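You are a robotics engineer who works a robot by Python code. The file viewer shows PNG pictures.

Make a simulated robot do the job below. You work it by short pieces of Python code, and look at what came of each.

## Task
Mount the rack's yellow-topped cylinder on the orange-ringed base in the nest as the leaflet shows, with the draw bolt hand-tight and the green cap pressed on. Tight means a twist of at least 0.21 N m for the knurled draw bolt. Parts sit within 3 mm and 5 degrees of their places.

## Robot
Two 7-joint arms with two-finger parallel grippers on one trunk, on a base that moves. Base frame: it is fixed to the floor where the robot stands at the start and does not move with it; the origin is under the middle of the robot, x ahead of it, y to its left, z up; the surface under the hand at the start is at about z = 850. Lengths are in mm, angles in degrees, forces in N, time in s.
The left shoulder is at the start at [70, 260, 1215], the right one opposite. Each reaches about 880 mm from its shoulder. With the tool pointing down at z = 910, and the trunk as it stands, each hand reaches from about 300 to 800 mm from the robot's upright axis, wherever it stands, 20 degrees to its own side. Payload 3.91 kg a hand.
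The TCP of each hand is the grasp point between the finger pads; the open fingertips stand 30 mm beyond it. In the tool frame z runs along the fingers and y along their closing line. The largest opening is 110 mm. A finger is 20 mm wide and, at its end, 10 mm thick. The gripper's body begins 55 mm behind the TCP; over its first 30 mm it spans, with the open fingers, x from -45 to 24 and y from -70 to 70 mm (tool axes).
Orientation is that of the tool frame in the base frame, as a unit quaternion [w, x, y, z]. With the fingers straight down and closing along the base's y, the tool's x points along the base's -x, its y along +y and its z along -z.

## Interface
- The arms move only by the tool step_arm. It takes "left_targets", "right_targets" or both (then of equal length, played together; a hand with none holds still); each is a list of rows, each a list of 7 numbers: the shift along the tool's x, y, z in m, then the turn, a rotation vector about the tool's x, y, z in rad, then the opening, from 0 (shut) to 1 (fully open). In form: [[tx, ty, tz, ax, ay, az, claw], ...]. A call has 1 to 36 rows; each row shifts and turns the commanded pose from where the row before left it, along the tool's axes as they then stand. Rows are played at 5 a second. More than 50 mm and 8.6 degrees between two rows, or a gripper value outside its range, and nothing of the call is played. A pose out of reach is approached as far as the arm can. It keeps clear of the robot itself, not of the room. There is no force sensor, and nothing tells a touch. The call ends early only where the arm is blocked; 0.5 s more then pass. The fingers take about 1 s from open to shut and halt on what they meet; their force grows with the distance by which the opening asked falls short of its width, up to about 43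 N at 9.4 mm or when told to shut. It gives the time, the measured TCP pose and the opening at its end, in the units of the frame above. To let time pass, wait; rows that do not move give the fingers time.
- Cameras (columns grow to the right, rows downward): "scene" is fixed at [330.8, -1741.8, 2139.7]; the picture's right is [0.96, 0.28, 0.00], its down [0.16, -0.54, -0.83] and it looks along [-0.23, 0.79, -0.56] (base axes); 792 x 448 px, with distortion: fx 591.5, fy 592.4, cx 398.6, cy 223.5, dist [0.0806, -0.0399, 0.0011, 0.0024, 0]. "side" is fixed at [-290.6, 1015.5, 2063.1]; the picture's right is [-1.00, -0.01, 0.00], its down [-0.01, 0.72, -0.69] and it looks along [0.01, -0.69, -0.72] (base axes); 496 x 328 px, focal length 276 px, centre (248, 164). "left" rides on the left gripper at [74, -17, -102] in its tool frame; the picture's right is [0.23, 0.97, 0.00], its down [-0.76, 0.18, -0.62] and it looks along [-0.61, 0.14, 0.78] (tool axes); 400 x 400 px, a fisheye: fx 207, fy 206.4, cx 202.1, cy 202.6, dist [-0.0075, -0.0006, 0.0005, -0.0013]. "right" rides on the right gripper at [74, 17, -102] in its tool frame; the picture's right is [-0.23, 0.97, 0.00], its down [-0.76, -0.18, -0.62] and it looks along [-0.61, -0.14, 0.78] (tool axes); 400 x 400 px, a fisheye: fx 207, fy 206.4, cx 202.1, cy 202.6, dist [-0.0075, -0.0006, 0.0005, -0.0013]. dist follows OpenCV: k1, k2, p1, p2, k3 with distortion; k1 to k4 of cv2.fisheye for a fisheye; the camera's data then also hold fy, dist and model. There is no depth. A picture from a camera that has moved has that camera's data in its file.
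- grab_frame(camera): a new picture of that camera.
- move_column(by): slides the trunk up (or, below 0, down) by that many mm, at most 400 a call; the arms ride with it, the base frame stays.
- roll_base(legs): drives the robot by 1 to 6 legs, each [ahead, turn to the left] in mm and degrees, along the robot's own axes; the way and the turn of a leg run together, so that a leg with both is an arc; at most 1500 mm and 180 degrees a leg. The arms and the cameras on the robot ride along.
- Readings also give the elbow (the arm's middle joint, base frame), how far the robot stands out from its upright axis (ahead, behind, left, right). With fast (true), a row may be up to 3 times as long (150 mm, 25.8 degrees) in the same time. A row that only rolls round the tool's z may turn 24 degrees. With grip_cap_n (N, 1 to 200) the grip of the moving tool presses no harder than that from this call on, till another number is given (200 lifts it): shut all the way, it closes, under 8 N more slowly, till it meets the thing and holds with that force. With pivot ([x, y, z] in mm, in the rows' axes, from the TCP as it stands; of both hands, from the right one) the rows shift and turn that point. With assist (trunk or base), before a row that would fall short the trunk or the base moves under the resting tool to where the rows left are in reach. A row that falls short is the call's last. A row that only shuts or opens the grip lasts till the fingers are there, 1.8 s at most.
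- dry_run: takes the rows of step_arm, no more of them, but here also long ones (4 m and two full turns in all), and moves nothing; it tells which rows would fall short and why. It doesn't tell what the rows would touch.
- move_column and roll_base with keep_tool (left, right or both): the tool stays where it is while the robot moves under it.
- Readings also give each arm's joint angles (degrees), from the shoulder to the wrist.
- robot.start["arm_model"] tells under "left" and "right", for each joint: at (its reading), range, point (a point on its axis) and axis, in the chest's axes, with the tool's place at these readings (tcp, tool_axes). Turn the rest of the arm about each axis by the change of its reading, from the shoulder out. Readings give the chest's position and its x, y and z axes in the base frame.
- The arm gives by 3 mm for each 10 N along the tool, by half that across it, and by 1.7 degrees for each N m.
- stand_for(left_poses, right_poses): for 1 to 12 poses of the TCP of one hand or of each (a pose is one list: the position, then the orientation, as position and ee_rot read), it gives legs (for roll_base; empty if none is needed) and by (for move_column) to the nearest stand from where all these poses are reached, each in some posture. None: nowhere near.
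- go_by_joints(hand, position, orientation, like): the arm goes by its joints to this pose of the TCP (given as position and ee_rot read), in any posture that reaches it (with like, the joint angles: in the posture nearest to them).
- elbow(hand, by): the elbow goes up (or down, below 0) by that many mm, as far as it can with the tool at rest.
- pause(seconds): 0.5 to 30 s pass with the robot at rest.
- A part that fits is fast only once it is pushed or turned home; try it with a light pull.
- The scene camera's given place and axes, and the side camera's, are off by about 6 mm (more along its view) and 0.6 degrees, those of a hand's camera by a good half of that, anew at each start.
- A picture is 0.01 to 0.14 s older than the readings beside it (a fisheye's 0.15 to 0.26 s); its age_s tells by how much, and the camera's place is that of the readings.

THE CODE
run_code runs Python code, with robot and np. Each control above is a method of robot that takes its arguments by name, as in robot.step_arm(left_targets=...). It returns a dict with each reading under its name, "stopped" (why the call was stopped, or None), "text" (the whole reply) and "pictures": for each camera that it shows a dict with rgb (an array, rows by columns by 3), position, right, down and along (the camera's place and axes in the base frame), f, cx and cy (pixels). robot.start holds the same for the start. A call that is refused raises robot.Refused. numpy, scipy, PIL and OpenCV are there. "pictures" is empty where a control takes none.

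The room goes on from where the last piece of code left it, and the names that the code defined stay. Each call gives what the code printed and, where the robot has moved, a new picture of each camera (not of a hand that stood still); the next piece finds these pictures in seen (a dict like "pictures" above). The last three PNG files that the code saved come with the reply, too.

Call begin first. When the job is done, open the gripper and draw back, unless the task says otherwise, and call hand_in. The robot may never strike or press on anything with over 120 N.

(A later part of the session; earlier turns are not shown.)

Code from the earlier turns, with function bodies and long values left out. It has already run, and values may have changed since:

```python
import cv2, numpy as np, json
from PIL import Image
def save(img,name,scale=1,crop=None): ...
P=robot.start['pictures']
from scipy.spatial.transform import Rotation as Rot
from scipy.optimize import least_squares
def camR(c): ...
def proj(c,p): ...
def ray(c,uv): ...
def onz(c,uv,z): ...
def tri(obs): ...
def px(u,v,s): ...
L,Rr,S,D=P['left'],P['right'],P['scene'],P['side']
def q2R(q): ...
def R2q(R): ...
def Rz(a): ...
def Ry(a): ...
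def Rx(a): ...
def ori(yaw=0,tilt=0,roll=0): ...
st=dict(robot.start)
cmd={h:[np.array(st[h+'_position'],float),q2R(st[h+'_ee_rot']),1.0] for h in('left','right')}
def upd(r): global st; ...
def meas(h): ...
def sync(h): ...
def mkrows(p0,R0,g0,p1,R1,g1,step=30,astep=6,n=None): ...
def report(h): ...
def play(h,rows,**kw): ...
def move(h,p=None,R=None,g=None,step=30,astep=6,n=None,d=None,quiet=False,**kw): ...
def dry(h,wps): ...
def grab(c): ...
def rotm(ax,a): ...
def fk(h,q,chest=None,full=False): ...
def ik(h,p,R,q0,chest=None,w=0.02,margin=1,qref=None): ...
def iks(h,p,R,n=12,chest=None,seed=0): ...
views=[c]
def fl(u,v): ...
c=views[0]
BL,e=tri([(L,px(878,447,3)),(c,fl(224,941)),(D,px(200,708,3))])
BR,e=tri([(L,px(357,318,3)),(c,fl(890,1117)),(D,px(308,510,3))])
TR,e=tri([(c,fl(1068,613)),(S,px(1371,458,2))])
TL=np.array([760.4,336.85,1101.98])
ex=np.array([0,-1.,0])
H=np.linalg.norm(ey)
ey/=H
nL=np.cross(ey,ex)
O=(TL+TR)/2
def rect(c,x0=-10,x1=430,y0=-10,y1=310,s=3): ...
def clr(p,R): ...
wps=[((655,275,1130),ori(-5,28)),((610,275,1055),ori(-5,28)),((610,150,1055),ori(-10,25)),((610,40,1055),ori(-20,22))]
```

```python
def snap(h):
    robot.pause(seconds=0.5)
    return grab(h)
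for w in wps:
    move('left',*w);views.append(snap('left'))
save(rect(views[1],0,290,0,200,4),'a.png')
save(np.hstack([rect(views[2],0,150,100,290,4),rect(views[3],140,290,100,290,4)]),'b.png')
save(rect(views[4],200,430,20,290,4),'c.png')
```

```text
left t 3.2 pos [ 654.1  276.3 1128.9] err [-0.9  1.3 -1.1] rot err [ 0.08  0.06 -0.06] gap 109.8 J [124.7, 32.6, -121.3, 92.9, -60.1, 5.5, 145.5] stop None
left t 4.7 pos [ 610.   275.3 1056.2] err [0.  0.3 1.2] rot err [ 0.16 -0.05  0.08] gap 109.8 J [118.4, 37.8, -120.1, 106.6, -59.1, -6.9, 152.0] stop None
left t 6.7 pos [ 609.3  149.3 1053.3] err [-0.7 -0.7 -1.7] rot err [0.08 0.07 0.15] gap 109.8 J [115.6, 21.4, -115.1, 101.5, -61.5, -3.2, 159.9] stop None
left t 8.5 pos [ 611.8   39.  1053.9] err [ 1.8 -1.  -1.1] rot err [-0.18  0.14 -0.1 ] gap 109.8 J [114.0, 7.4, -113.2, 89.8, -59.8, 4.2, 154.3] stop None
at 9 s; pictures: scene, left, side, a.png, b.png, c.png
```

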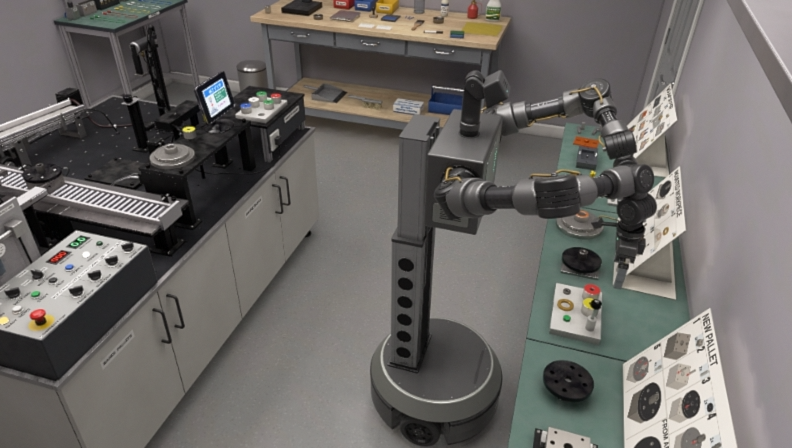

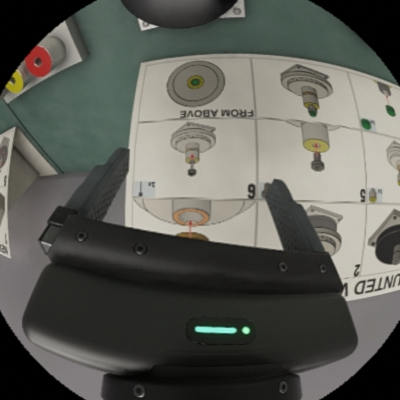

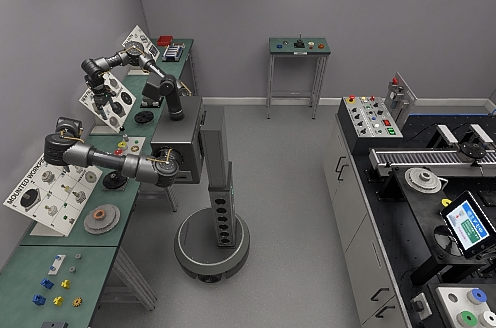

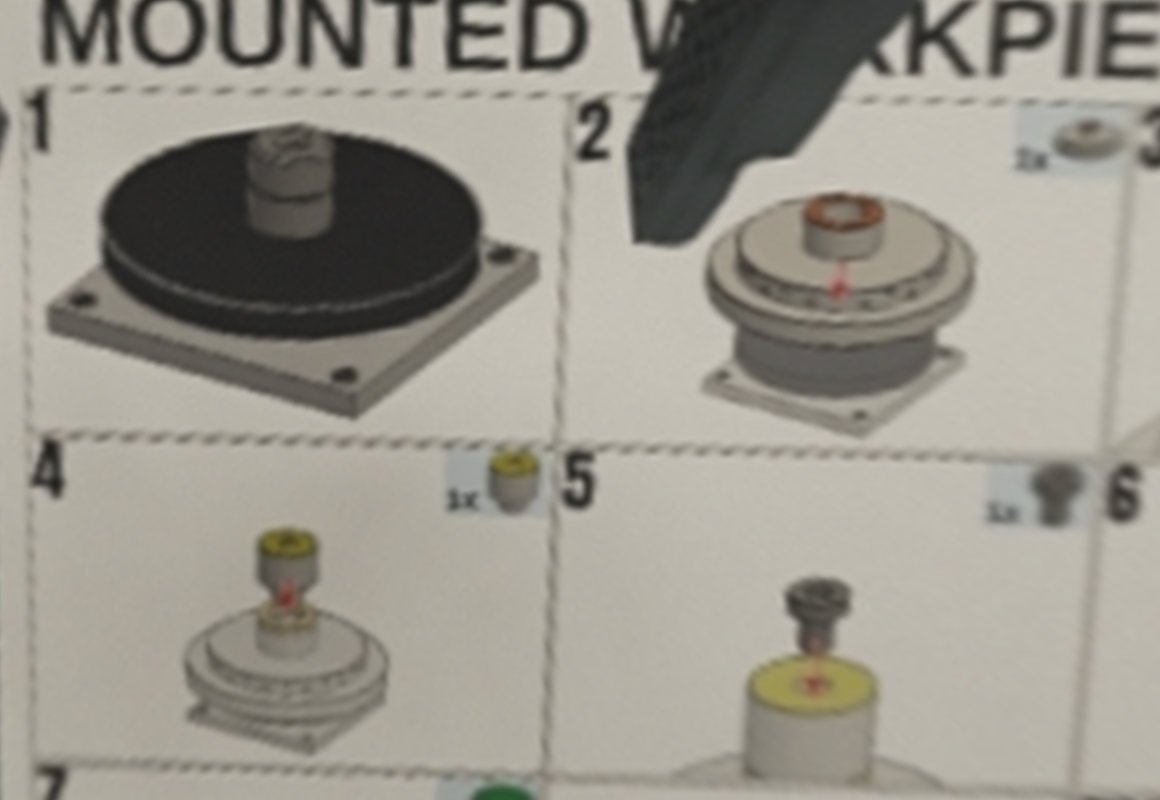

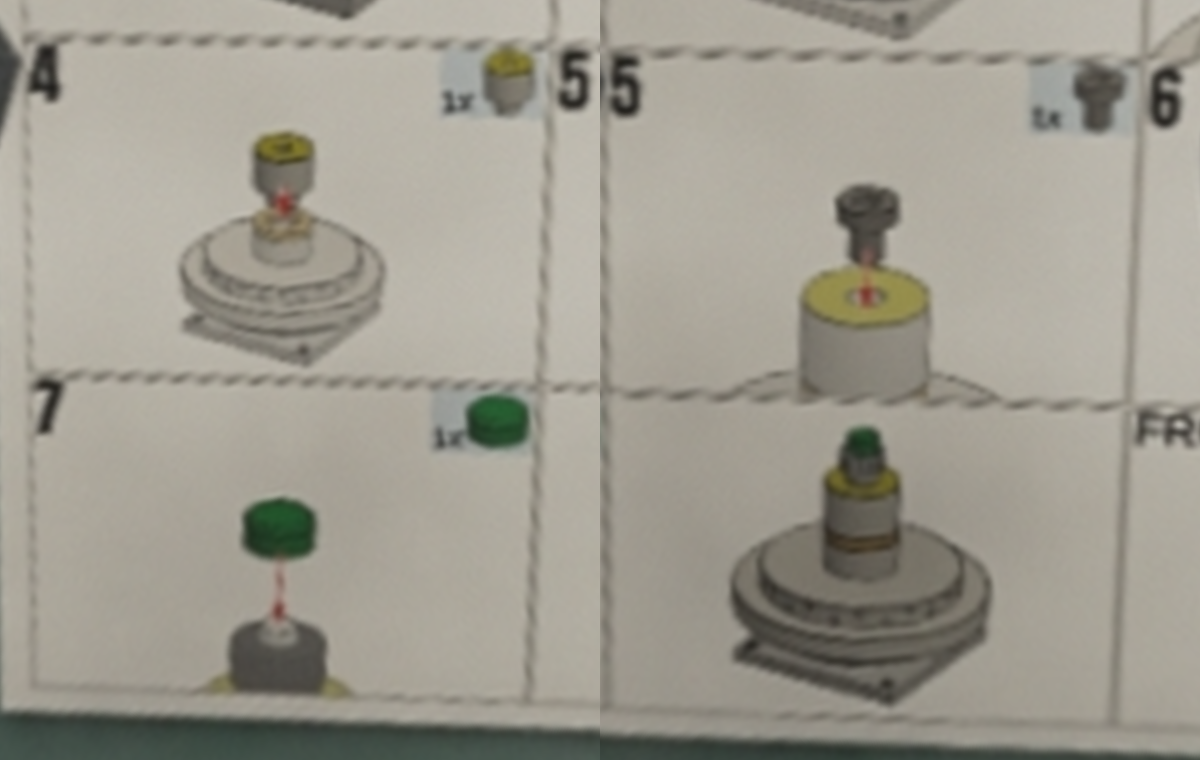

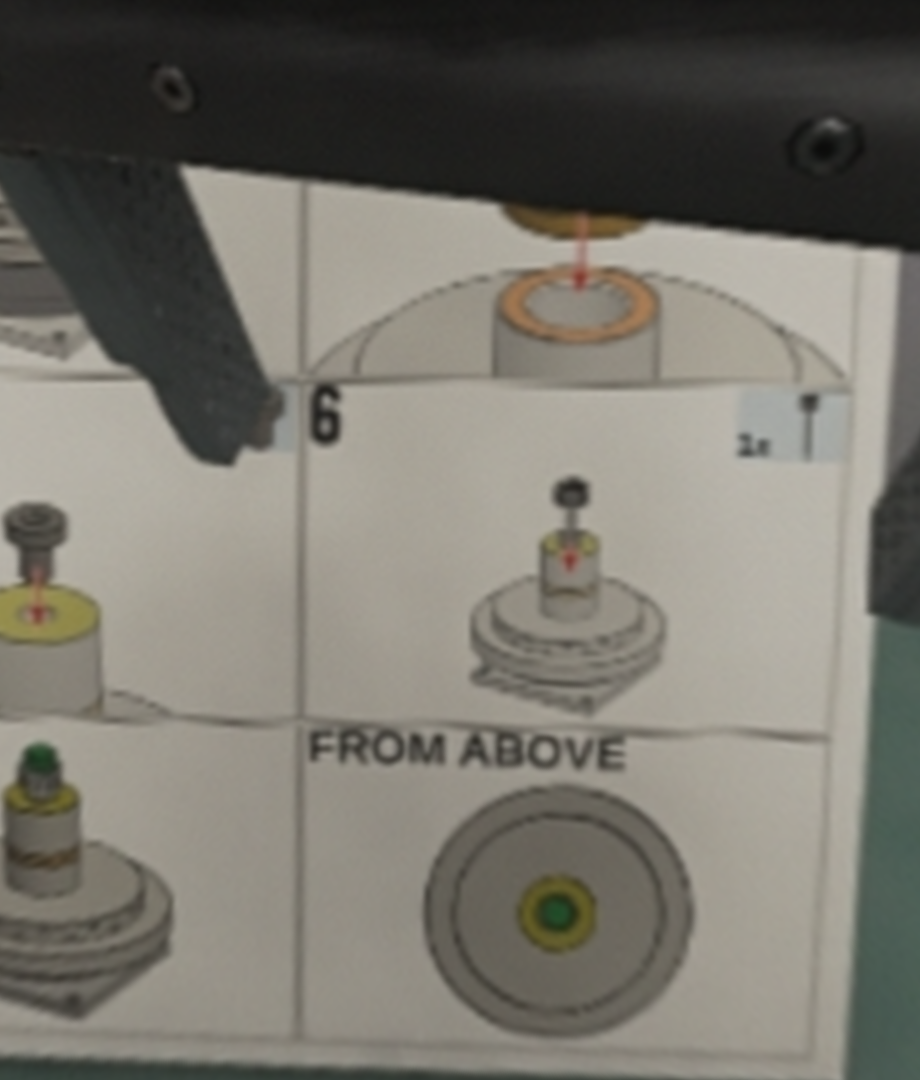

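```python
def snap(h):
    r=robot.pause(seconds=0.5);upd(r)
    c=grab(h);c['hand']=h;c['tcp'],c['R']=meas(h);c['cmd']=(cmd[h][0].copy(),cmd[h][1].copy());c['q']=list(st[h+'_joint angles']);c['chest']=list(st['chest position']);c['gap']=st[h+'_finger_gap']
    return c
V={'left':[],'right':[]}
def look(h,p,R,**kw):
    move(h,p,R,**kw);c=snap(h);V[h].append(c);return c
def mosaic(cs,name,s=1.5,crop=(0,0,400,260),cols=3):
    ims=[cv2.resize(c['rgb'][crop[1]:crop[3],crop[0]:crop[2]],None,fx=s,fy=s,interpolation=cv2.INTER_CUBIC) for c in cs]
    while len(ims)%cols: ims.append(ims[0]*0)
    Image.fromarray(np.vstack([np.hstack(ims[i:i+cols]) for i in range(0,len(ims),cols)])).save(name)
wps=[((500,20,1030),ori(-20)),((478,12,970),ori(-20)),((478,12,970),ori(-90)),((478,12,970),ori(-170)),((478,130,1030),ori(-170)),((462,257,970),ori(-170)),((462,257,970),ori(-90)),((462,257,970),ori(-20))]
dry('left',wps)
```

```text
every row is in reach
at 9 s; pictures: scene, side
```

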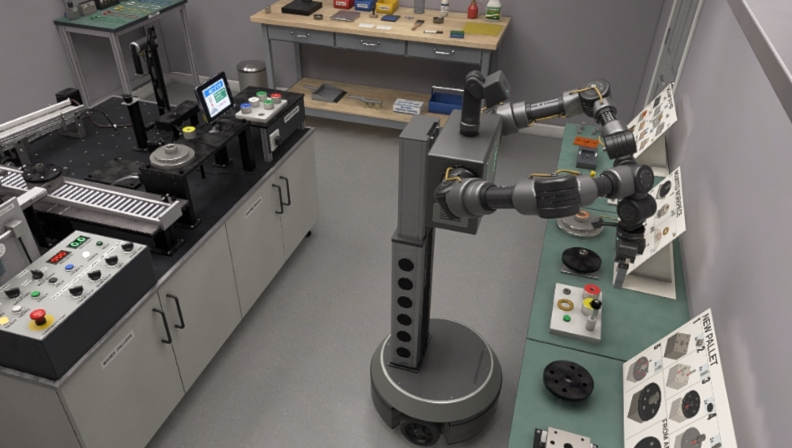

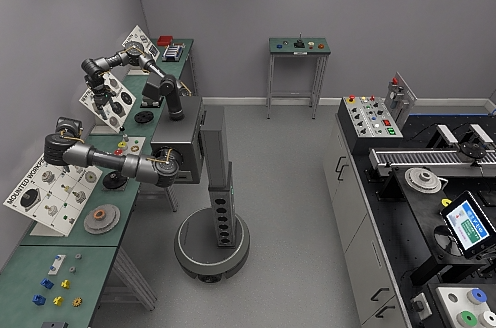

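```python
for w in wps: look('left',*w,astep=8)
mosaic(V['left'],'a.png',1.25,cols=3)
```

```text
left t 10.3 pos [ 499.2   18.9 1031.1] err [-0.8 -1.1  1.1] rot err [ 0.23 -0.04  0.08] gap 109.8 J [113.5, 1.3, -109.9, 94.3, -69.2, 22.1, 162.9] stop None
left t 11.9 pos [477.4  10.8 970.2] err [-0.6 -1.2  0.2] rot err [ 0.34 -0.06  0.19] gap 109.8 J [106.8, 0.3, -110.9, 98.1, -67.4, 13.9, 167.5] stop None
left t 14.7 pos [478.7  12.9 969.3] err [ 0.7  0.9 -0.7] rot err [ 0.  0. -0.] gap 109.8 J [112.9, -2.0, -119.7, 99.4, -56.5, 17.9, 100.7] stop None
left t 17.6 pos [479.   12.8 970.1] err [1.  0.8 0.1] rot err [-0.01  0.11 -0.36] gap 109.8 J [117.5, -4.9, -127.3, 100.7, -46.6, 20.3, 24.0] stop None
left t 19.6 pos [ 476.7  129.3 1031.1] err [-1.3 -0.7  1.1] rot err [ 0.    0.   -0.13] gap 109.8 J [125.6, 13.2, -127.4, 113.0, -51.3, 21.7, 15.6] stop None
left t 21.6 pos [463.1 257.2 970.2] err [1.1 0.2 0.2] rot err [-0.01  0.11 -0.13] gap 109.8 J [115.5, 34.0, -125.9, 119.7, -61.7, 8.4, 0.9] stop None
left t 24.5 pos [463.  256.9 970.1] err [ 1.  -0.1  0.1] rot err [-0.08  0.08  0.16] gap 109.8 J [113.4, 35.3, -121.7, 119.7, -65.4, 8.0, 80.9] stop None
left t 27.2 pos [463.3 257.1 970.2] err [1.3 0.1 0.2] rot err [-0.02 -0.11  0.08] gap 109.8 J [111.1, 36.2, -118.1, 119.5, -68.7, 7.3, 150.6] stop None
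at 28 s; pictures: scene, left, side, a.png
```

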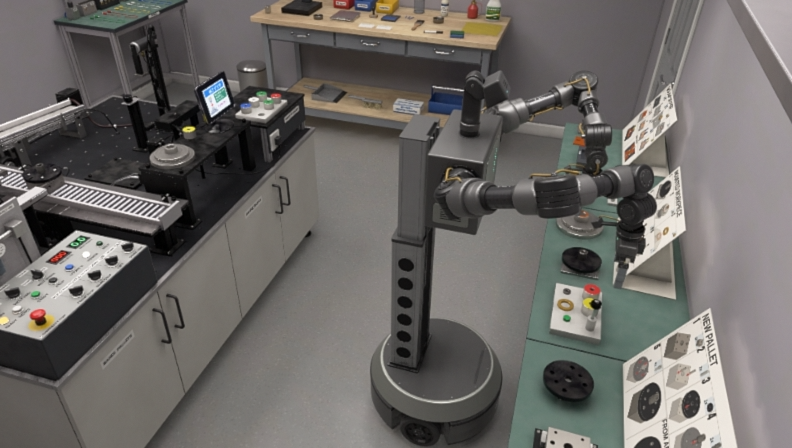

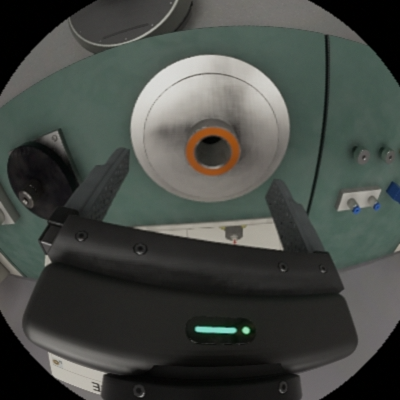

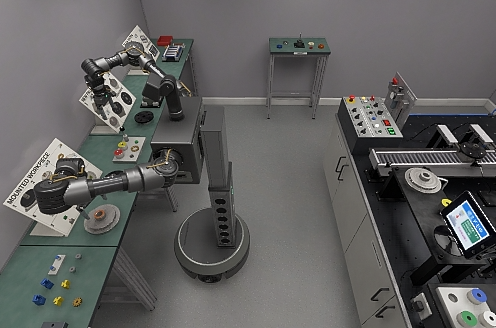

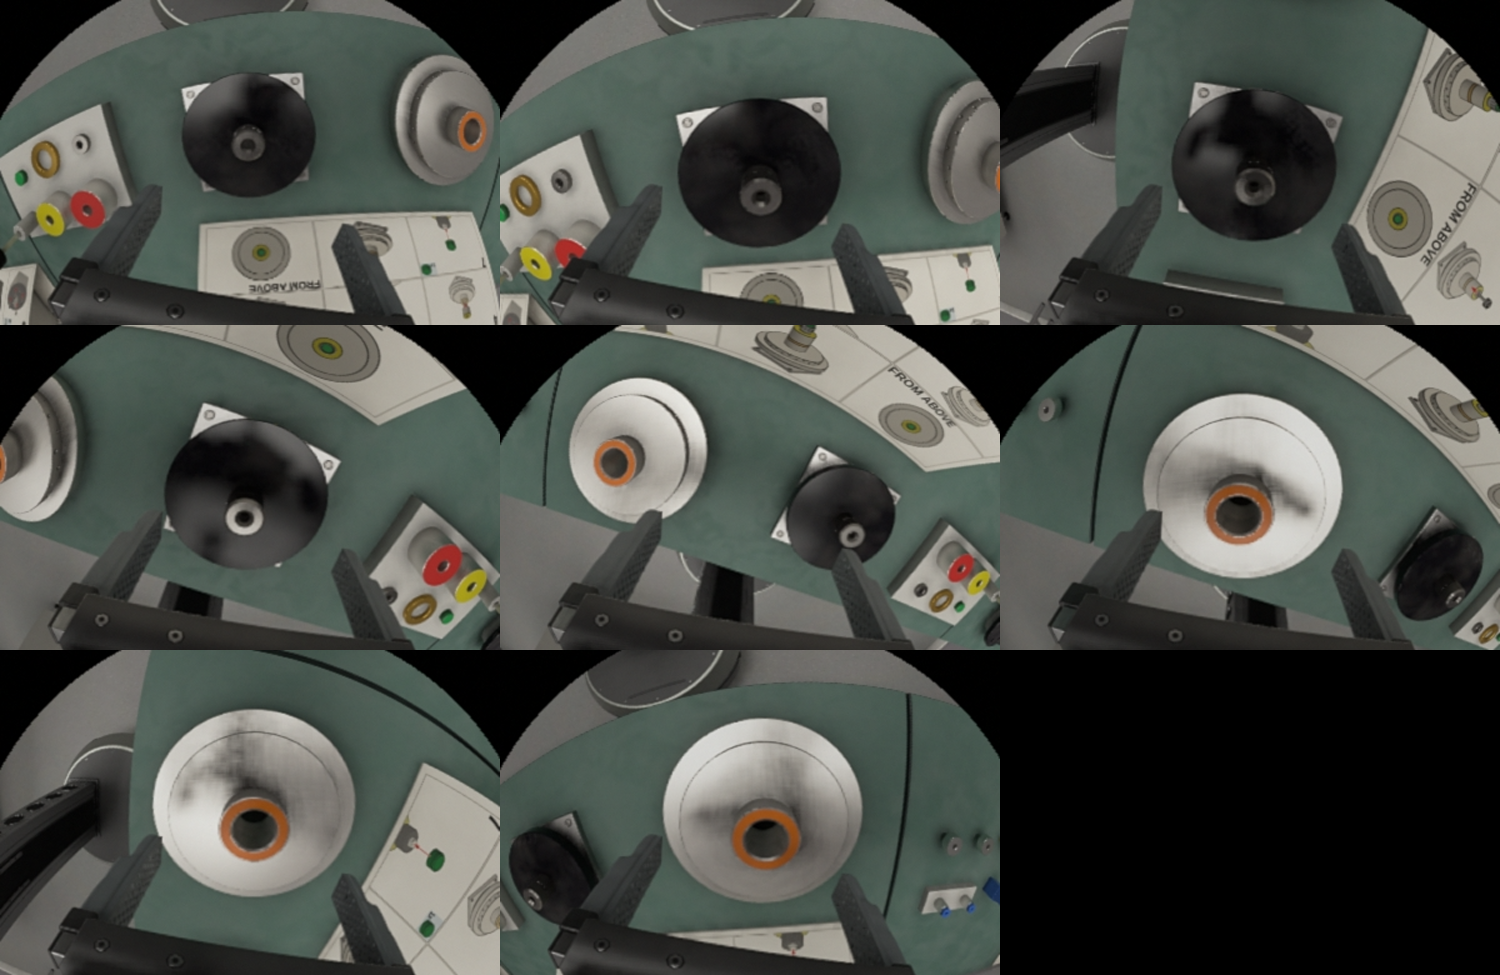

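```python
HE={'left':np.zeros(6),'right':np.zeros(6)}
CAM0={}
for h in('left','right'):
    c=P[h];p,R=np.array(robot.start[h+'_position']),q2R(robot.start[h+'_ee_rot'])
    print(h,R.T@(c['position']-p),(camR(c)@R).round(4).tolist())
for c in V['left']: print(c['R'].T@(c['position']-c['tcp']),(camR(c)@c['R']).round(4).tolist(),c['age_s'])
def ortho(c,cen,half=40,s=5):
    g=np.arange(-half,half,1/s)+.5/s
    X,Y=np.meshgrid(g,g)
    pts=np.stack([cen[0]-Y,cen[1]-X,0*X+cen[2]],-1)   # up = +x, left = +y
    uv=proj(c,pts.reshape(-1,3)).reshape(*X.shape,2).astype(np.float32)
    return cv2.remap(c['rgb'],uv[...,0],uv[...,1],cv2.INTER_CUBIC)
def cross(im):
    im=im.copy();h,w=im.shape[:2];cv2.drawMarker(im,(w//2,h//2),(0,255,255),cv2.MARKER_CROSS,14,1);return im
def grid(ims,name,cols=4):
    ims=list(ims)
    while len(ims)%cols: ims.append(ims[0]*0)
    Image.fromarray(np.vstack([np.hstack(ims[i:i+cols]) for i in range(0,len(ims),cols)])).save(name)
def gam(im,g=.6): return (255*(im/255.)**g).astype(np.uint8)
grid([cross(gam(ortho(V['left'][i],(478,12,903),30,6))) for i in(0,1,2,3)]+[cross(ortho(V['left'][i],(463,257,902),36,5)) for i in(4,5,6,7)],'a.png')
```

```text
left [  74.2  -18.2 -102.7] [[0.2255, 0.9743, -0.0004], [-0.7628, 0.1764, -0.622], [-0.606, 0.1405, 0.783]]
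right [  73.4   16.  -101.9] [[-0.2269, 0.9739, 0.0006], [-0.7617, -0.1771, -0.6233], [-0.6069, -0.1418, 0.782]]
[  74.14  -16.85 -101.81] [[0.2282, 0.9737, -0.0008], [-0.761, 0.1779, -0.624], [-0.6073, 0.143, 0.7816]] 0.25
[  74.93  -15.37 -101.35] [[0.2288, 0.9735, -0.0013], [-0.761, 0.1779, -0.6239], [-0.6071, 0.1437, 0.7815]] 0.228
[  73.48  -17.1  -102.9 ] [[0.2275, 0.9739, -0.0003], [-0.7622, 0.1778, -0.6224], [-0.6061, 0.1419, 0.7826]] 0.234
[  72.02  -17.82 -102.1 ] [[0.2286, 0.9735, 0.0007], [-0.7611, 0.1792, -0.6233], [-0.6069, 0.142, 0.7819]] 0.223
[  75.51  -18.02 -103.5 ] [[0.2288, 0.9735, -0.0004], [-0.7611, 0.1786, -0.6235], [-0.6069, 0.143, 0.7818]] 0.249
[  72.23  -17.87 -102.64] [[0.2282, 0.9736, -0.0005], [-0.7621, 0.1782, -0.6225], [-0.606, 0.1425, 0.7826]] 0.241
[  74.    -18.45 -101.88] [[0.2285, 0.9735, -0.0017], [-0.7607, 0.1775, -0.6244], [-0.6076, 0.1439, 0.7811]] 0.231
[  74.42  -17.12 -101.96] [[0.2293, 0.9734, 0.0016], [-0.762, 0.1804, -0.622], [-0.6056, 0.1414, 0.7831]] 0.22
at 28 s; pictures: a.png
```

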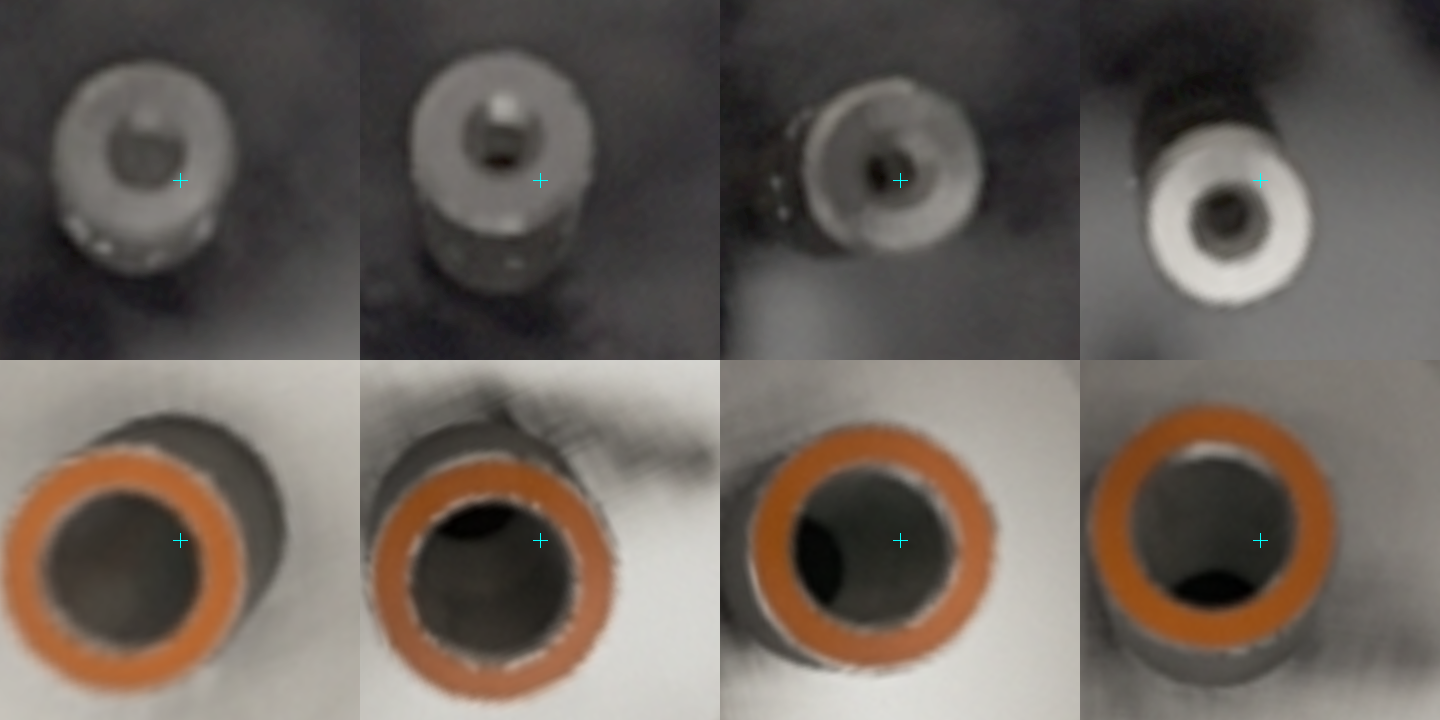

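```python
def orth(M):
    u,_,v=np.linalg.svd(M);return u@v
CR={'left':orth(np.mean([camR(c)@c['cmd'][1] for c in V['left']],0))}
print(CR['left'].round(4))
for c in V['left']:
    Rt=orth(camR(c)).T@CR['left']
    pt=c['position']-Rt@np.array([74,-17,-102.])
    pf,Rf=fk('left',c['q'],c['chest'])
    print('cam',pt-c['cmd'][0],np.degrees(Rot.from_matrix(Rt@c['cmd'][1].T).as_rotvec()),'read',c['tcp']-c['cmd'][0],'fk',pf-c['cmd'][0],np.degrees(Rot.from_matrix(Rf@c['cmd'][1].T).as_rotvec()),c['chest'])
for i in range(3):
    r=robot.pause(seconds=.5);c=grab('left');print(r['left_position'],c['position'],c['along'])
print(robot.grab_frame(camera='left')['text'])
```

```text
[[ 0.23  0.97 -0.  ]
 [-0.76  0.18 -0.62]
 [-0.61  0.14  0.78]]
cam [-0.38 -0.63  1.18] [0.24 0.14 0.06] read [-0.4 -0.9  1.3] fk [ 0.37 -1.74  0.71] [0.18 0.15 0.  ] [1.3, -1.5, 1216.5]
cam [-0.91  0.93 -0.18] [0.14 0.04 0.09] read [-0.7 -1.1  0.4] fk [-0.07 -0.47  0.31] [ 0.18  0.09 -0.05] [1.4, -1.3, 1216.5]
cam [ 0.86 -0.13  0.43] [ 0.04  0.05 -0.03] read [ 1.   0.3 -0.4] fk [1.53 1.04 0.32] [ 0.05  0.01 -0.17] [1.5, 0.6, 1214.0]
cam [-1.12  0.99  0.32] [ 0.09  0.05 -0.01] read [1.  0.5 0.2] fk [-0.35 -0.09  0.34] [-0.    0.03 -0.17] [0.6, -0.6, 1215.4]
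cam [0.21 0.96 2.43] [ 0.03  0.04 -0.  ] read [-1.1 -0.2  0.9] fk [-0.53  1.93  2.07] [ 0.08  0.02 -0.14] [0.3, 0.9, 1215.0]
cam [-0.89  1.12  0.68] [ 0.04  0.08 -0.04] read [0.9 0.6 0.1] fk [-0.14  1.18  0.38] [-0.07  0.14 -0.1 ] [0.3, 0.5, 1216.7]
cam [-0.32 -0.3   0.3 ] [-0.16  0.03 -0.05] read [ 0.9 -0.2  0.3] fk [ 1.16 -0.07  0.02] [-0.05 -0.01 -0.14] [1.6, -0.4, 1213.8]
cam [ 0.59 -0.01  0.04] [-0.05 -0.02  0.01] read [1.2 0.  0.2] fk [-0.51  1.12 -1.3 ] [ 0.14 -0.07 -0.1 ] [-0.2, 0.4, 1213.5]
[463.3, 257.0, 970.3] [ 387.2  266.4 1072.1] [ 0.62 -0.07 -0.78]
[463.3, 257.0, 970.3] [ 387.2  266.4 1072.1] [ 0.62 -0.07 -0.78]
[463.2, 256.9, 970.3] [ 387.2  266.4 1072.1] [ 0.62 -0.07 -0.78]
taken
at 29 s; pictures: scene, side
```

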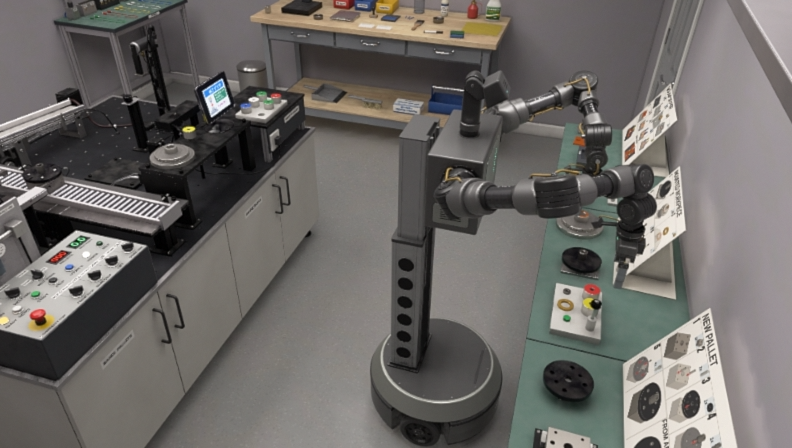

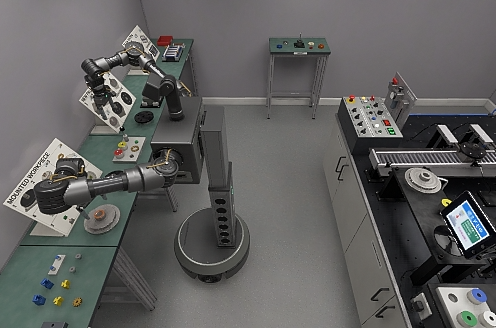

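```python
from scipy.ndimage import map_coordinates,gaussian_filter1d
CR['right']=CR['left']*np.array([[-1,1,-1],[1,-1,1],[1,-1,1]]);CR['right']=orth(CR['right'])
CP={'left':np.array([74,-17,-102.]),'right':np.array([74,17,-102.])}
def prior(c):
    if 'prior' not in c:
        h=c['hand'];Rt=orth(camR(c)).T@CR[h];pt=c['position']-Rt@CP[h]
        p=.4*c['cmd'][0]+.3*c['tcp']+.3*pt
        R=orth(.3*c['cmd'][1]+.25*c['R']+.45*Rt)
        c['prior']=(p,R)
    return c['prior']
def tool(c,dv=None):
    p,R=prior(c);dv=c.get('dv',np.zeros(6)) if dv is None else dv
    return p+dv[:3],Rot.from_rotvec(np.radians(dv[3:])).as_matrix()@R
def cal(c,he=None,dv=None):
    h=c['hand'];he=HE[h] if he is None else he
    p,R=tool(c,dv)
    M=CR[h]@Rot.from_rotvec(np.radians(he[3:])).as_matrix().T@R.T
    o={k:c[k] for k in('f','fy','cx','cy','dist','model','rgb')}
    o.update(position=p+R@(CP[h]+he[:3]),right=M[0],down=M[1],along=M[2]);return o
VL=V['left']
ob=[(0,0,(482.5,18,903)),(1,0,(484.3,18.2,903)),(2,0,(480.5,13,903)),(3,0,(472.3,17.2,903)),(4,1,(457.4,268.2,902)),(5,1,(454.8,266.4,902)),(6,1,(461.8,262,902)),(7,1,(465.6,266.4,902))]
ob=[(i,k,proj(VL[i],p)[0]) for i,k,p in ob]+[(0,1,np.array(px(471,131,1.25))),(4,0,np.array(px(851-500,535-325,1.25)))]
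def f(x):
    r=[(proj(cal(VL[i],x[:6]),x[6+3*k:9+3*k])[0]-uv)/.5 for i,k,uv in ob]
    return np.concatenate(r+[x[:3]/3,x[3:6]/.35])
s=least_squares(f,np.r_[np.zeros(6),478,15,905,462,265,905]);print(s.x,s.fun)
HE['left']=s.x[:6]
grid([cross(gam(ortho(cal(VL[i]),(*s.x[6:8],872),90,2))) for i in(0,1,2,3)]+[cross(ortho(cal(VL[i]),(*s.x[9:11],868),100,1.8)) for i in(4,5,6,7)],'a.png')
```

```text
[  4.17  -0.77  -0.06  -0.07  -0.21   0.01 478.84  18.49 907.63 460.98 267.03 904.69] [-0.59  1.2   1.22 -0.9  -0.79  0.34  0.01 -0.15 -0.69  1.09  1.09 -0.98 -0.93 -0.75 -0.21  0.02  0.23  1.23  0.69 -0.33  1.39 -0.26 -0.02 -0.19 -0.61  0.02]
at 29 s; pictures: a.png
```

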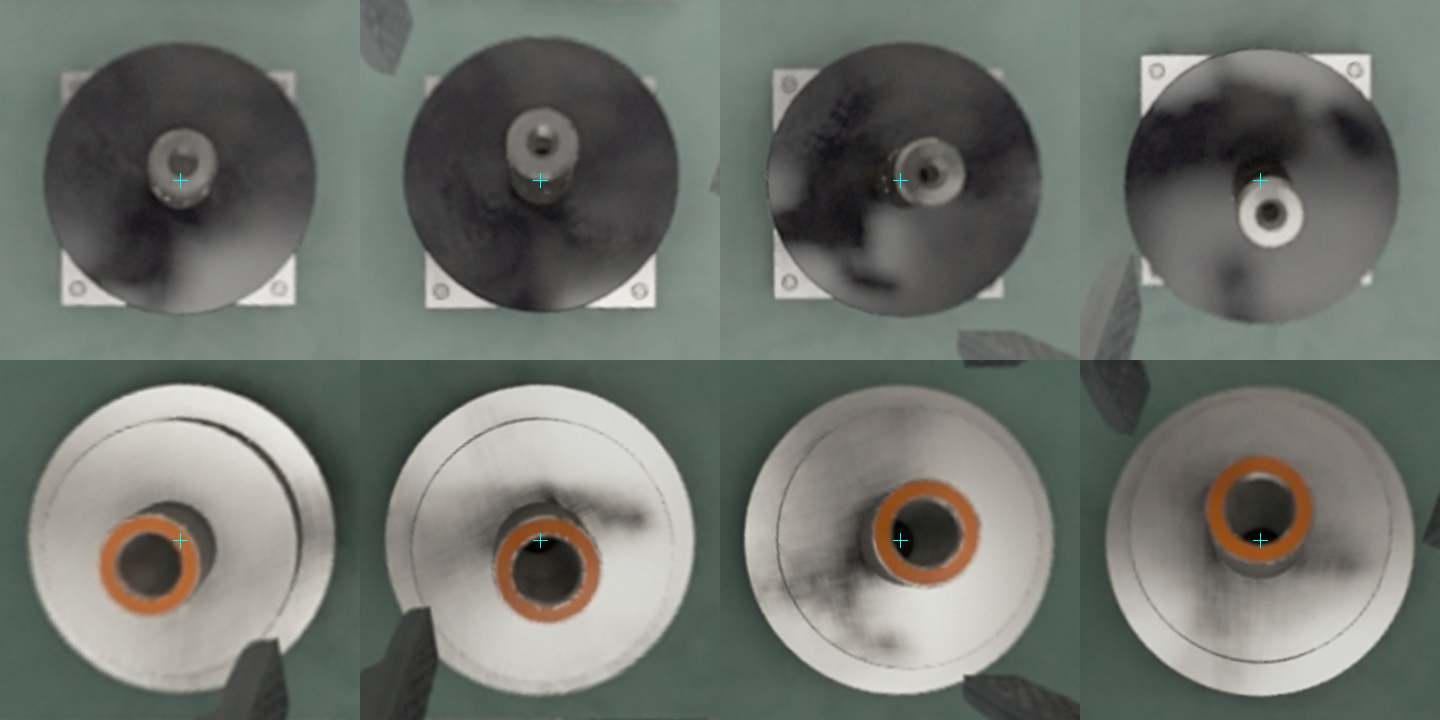

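```python
look('left',(470,330,1040),ori(-60),astep=8)
wps=[((490,-250,1060),ori(20)),((480,-210,985),ori(20)),((480,-210,985),ori(90)),((480,-210,985),ori(170)),((450,-280,1030),ori(170)),((480,-100,1030),ori(120)),((479,18,970),ori(170)),((479,18,970),ori(90)),((479,18,970),ori(20))]
dry('right',wps)
q=st['right_joint angles']
for p,R in wps:
    q,e=ik('right',np.array(p,float),R,q);print(p,q.round(),round(e,1))
```

```text
left t 30.7 pos [ 470.6  329.3 1039.5] err [ 0.6 -0.7 -0.5] rot err [-0.04  0.16 -0.  ] gap 109.8 J [122.4, 45.1, -120.7, 116.2, -74.1, 17.1, 97.4] stop None
every row is in reach
(490, -250, 1060) [ 119.   34. -113.  113.  -76.   20.  146.] 0.0
(480, -210, 985) [ 110.   29. -114.  115.  -71.   10.  153.] 0.0
(480, -210, 985) [ 113.   28. -118.  115.  -67.   11.   84.] 0.0
(480, -210, 985) [ 116.   27. -123.  115.  -62.   12.    5.] 0.0
(450, -280, 1030) [ 125.   38. -125.  123.  -66.   16.    0.] 0.0
(480, -100, 1030) [ 116.   13. -112.  109.  -67.   19.   64.] 0.0
(479, 18, 970) [ 112.   -6. -119.   95.  -57.   19.   21.] 0.0
(479, 18, 970) [ 106.   -4. -109.   93.  -69.   15.   97.] 0.0
(479, 18, 970) [ 101.   -3. -102.   91.  -77.   11.  164.] 0.0
at 31 s; pictures: scene, left, side
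```

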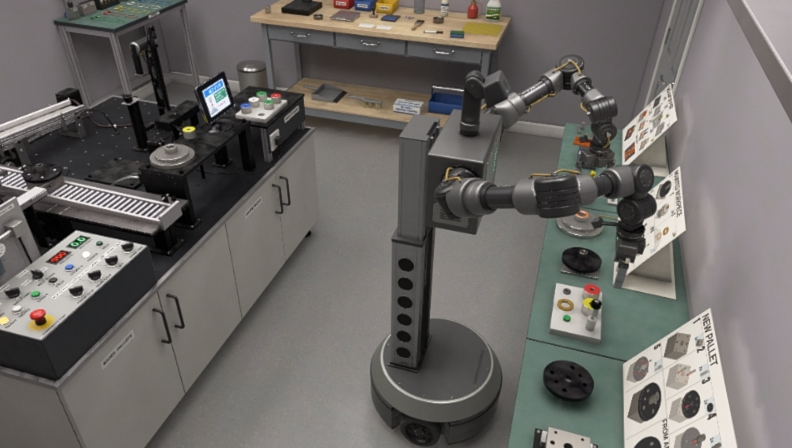

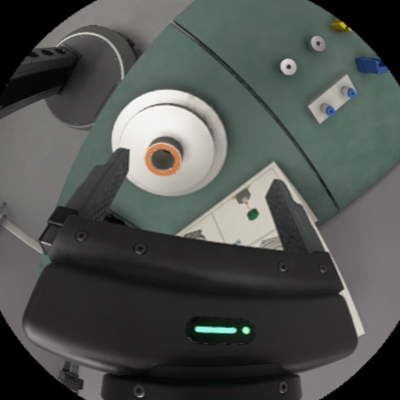

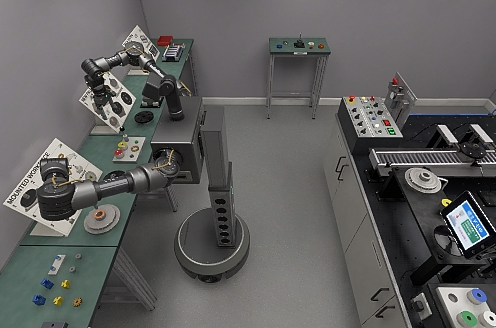

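```python
for w in wps: look('right',*w,astep=8)
VR=V['right']
mosaic(VR,'a.png',1.25,cols=3)
```

```text
right t 32.5 pos [ 488.5 -248.5 1059.1] err [-1.5  1.5 -0.9] rot err [-0.23 -0.04  0.15] gap 109.9 J [123.0, 32.9, -118.6, 113.3, -70.6, 21.2, 147.0] stop None
right t 34.1 pos [ 480.6 -209.1  983.8] err [ 0.6  0.9 -1.2] rot err [ 0.    0.   -0.08] gap 109.9 J [113.4, 27.8, -119.0, 114.9, -65.7, 11.5, 154.2] stop None
right t 36.8 pos [ 479.6 -208.5  984.7] err [-0.4  1.5 -0.3] rot err [0.08 0.08 0.  ] gap 109.9 J [116.4, 26.3, -124.4, 115.4, -60.5, 12.4, 85.1] stop None
right t 39.8 pos [ 478.8 -210.2  985.7] err [-1.2 -0.2  0.7] rot err [-0.33  0.14 -0.1 ] gap 109.9 J [117.2, 25.8, -125.5, 115.4, -59.6, 12.8, 5.5] stop None
right t 41.4 pos [ 447.2 -277.7 1030. ] err [-2.8  2.3  0. ] rot err [ 0.1  -0.12  0.36] gap 109.9 J [125.0, 38.3, -124.6, 123.8, -65.8, 16.0, 0.4] stop None
right t 44.0 pos [ 478.8  -99.6 1029.6] err [-1.2  0.4 -0.4] rot err [-0.04  0.16  0.25] gap 109.9 J [117.0, 12.7, -113.5, 108.6, -65.6, 19.8, 64.5] stop None
right t 46.3 pos [476.6  17.3 969.9] err [-2.4 -0.7 -0.1] rot err [-0.11  0.01  0.02] gap 109.9 J [111.6, -6.2, -118.2, 95.0, -57.9, 18.9, 21.0] stop None
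right t 49.3 pos [476.9  17.3 969.9] err [-2.1 -0.7 -0.1] rot err [ 0.08 -0.08 -0.16] gap 109.9 J [105.5, -3.6, -108.4, 93.3, -69.7, 14.2, 97.1] stop None
right t 51.9 pos [479.   18.8 969.7] err [ 0.   0.8 -0.3] rot err [-0.11 -0.02  0.04] gap 109.9 J [103.5, -3.5, -106.0, 92.1, -72.8, 12.9, 165.7] stop None
at 52 s; pictures: scene, right, side, a.png
```

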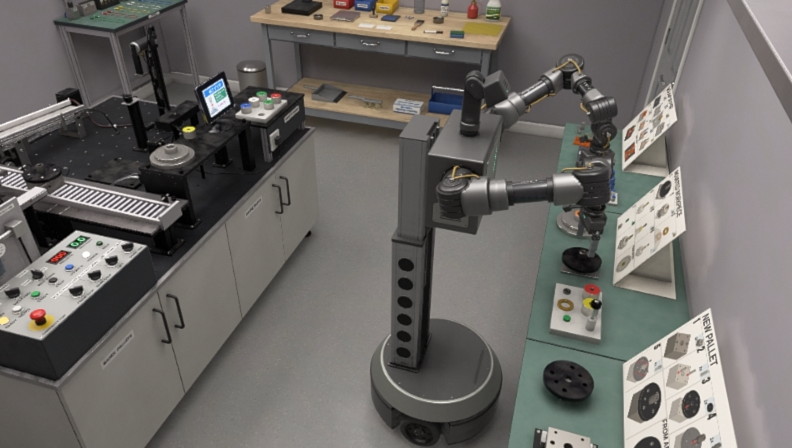

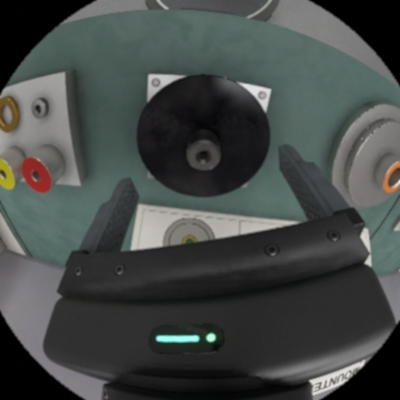

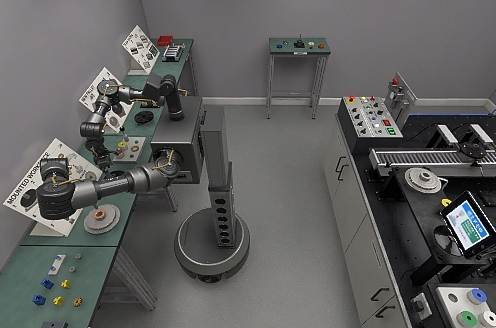

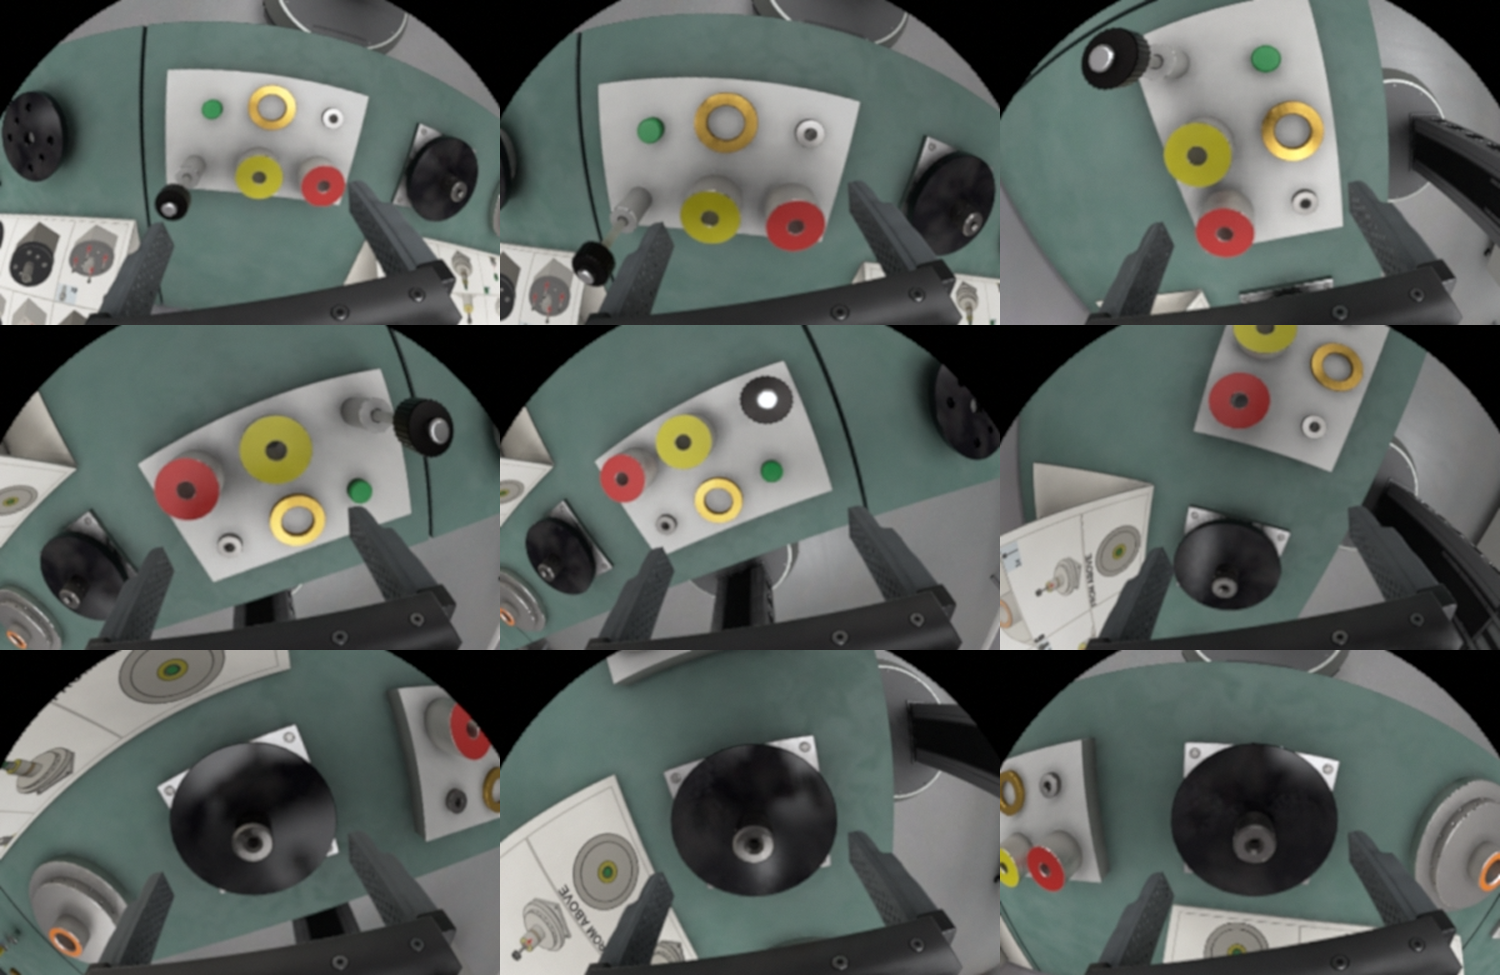

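```python
def rebias(h):
    e=[]
    for c in V[h]:
        Rt=orth(camR(c)).T@CR[h];pt=c['position']-Rt@CP[h]
        e.append(np.r_[(pt+c['tcp'])/2-c['cmd'][0],np.degrees(Rot.from_matrix(Rt@c['cmd'][1].T).as_rotvec())])
    print(h,np.mean(e,0),np.std(e,0));return np.mean(e,0)
print(orth(np.mean([camR(c)@c['cmd'][1] for c in VR],0)).round(4).tolist(),CR['right'].round(4).tolist())
for h in('left','right'):
    b=rebias(h)[:3]
    for c in V[h]:
        c['cmd']=(c['cmd'][0]+b,c['cmd'][1]);c.pop('prior',None)
    cmd[h][0]=cmd[h][0]+b
pk={0:dict(yellow=(259,177),red=(324,186),brass=(271,107),green=(212,109),bush=(333,118),stud=(169,207),nest=(459,191)),
1:dict(yellow=(210,218),red=(296,227),brass=(225,123),green=(150,131),bush=(311,134),stud=(88,278),nest=(473,217)),
2:dict(yellow=(197,156),red=(225,234),brass=(292,131),green=(265,58),bush=(305,203),stud=(101,59)),
3:dict(yellow=(276,125),red=(186,165),brass=(297,195),green=(360,166),bush=(229,221),stud=(440,105),nest=(70,273)),
4:dict(yellow=(183,117),red=(122,154),brass=(218,176),green=(272,146),bush=(165,201),stud=(267,74),nest=(47,248)),
5:dict(red=(239,76),brass=(337,42),bush=(314,102),nest=(224,263)),
6:dict(nest=(253,193),bush=(457,152)),7:dict(nest=(253,194)),8:dict(nest=(254,195),red=(45,219),bush=(48,135))}
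names=['yellow','red','brass','green','bush','stud','nest']
x0=np.array([tri([(VR[i],px(*d[n],1.25)) for i,d in pk.items() if n in d])[0] for n in names])
def f(x):
    r=[]
    for i,d in pk.items():
        c=cal(VR[i],x[:6])
        for n,uv in d.items():
            k=names.index(n);r.append((proj(c,x[6+3*k:9+3*k])[0]-px(*uv,1.25))/.6)
    return np.concatenate(r+[x[:3]/3,x[3:6]/.35])
s=least_squares(f,np.r_[np.zeros(6),x0.ravel()],loss='soft_l1');HE['right']=s.x[:6];print(s.x[:6],np.std(s.fun))
PT=dict(zip(names,s.x[6:].reshape(-1,3)));print(PT)
ims=[]
for n,hf in(('yellow',36),('brass',36),('green',20),('bush',20),('stud',24)):
    ims+=[cross(ortho(cal(VR[i]),PT[n],hf,144/hf)) for i in range(5)]
grid(ims,'a.png',5)
```

```text
[[-0.2266, 0.974, -0.0007], [-0.7616, -0.1776, -0.6232], [-0.6071, -0.1407, 0.782]] [[-0.2267, 0.974, 0.0011], [-0.7619, -0.1766, -0.6232], [-0.6068, -0.1421, 0.7821]]
left [0.18 0.1  0.37 0.05 0.05 0.02] [0.65 0.47 0.67 0.11 0.04 0.06]
right [-1.19  0.1  -0.29 -0.05  0.06  0.  ] [0.9  0.67 0.35 0.12 0.1  0.17]
[ 1.13 -0.58 -0.03  0.03 -0.54  0.39] 1.2672582314792886
{'yellow': array([ 513.67, -241.58,  909.74]), 'red': array([ 513.48, -171.68,  910.72]), 'brass': array([ 441.84, -236.43,  881.42]), 'green': array([ 449.91, -298.41,  882.74]), 'bush': array([ 441.7 , -169.1 ,  882.31]), 'stud': array([ 517.93, -316.04,  984.27]), 'nest': array([478.3 ,  17.79, 913.7 ])}
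at 52 s; pictures: a.png
```

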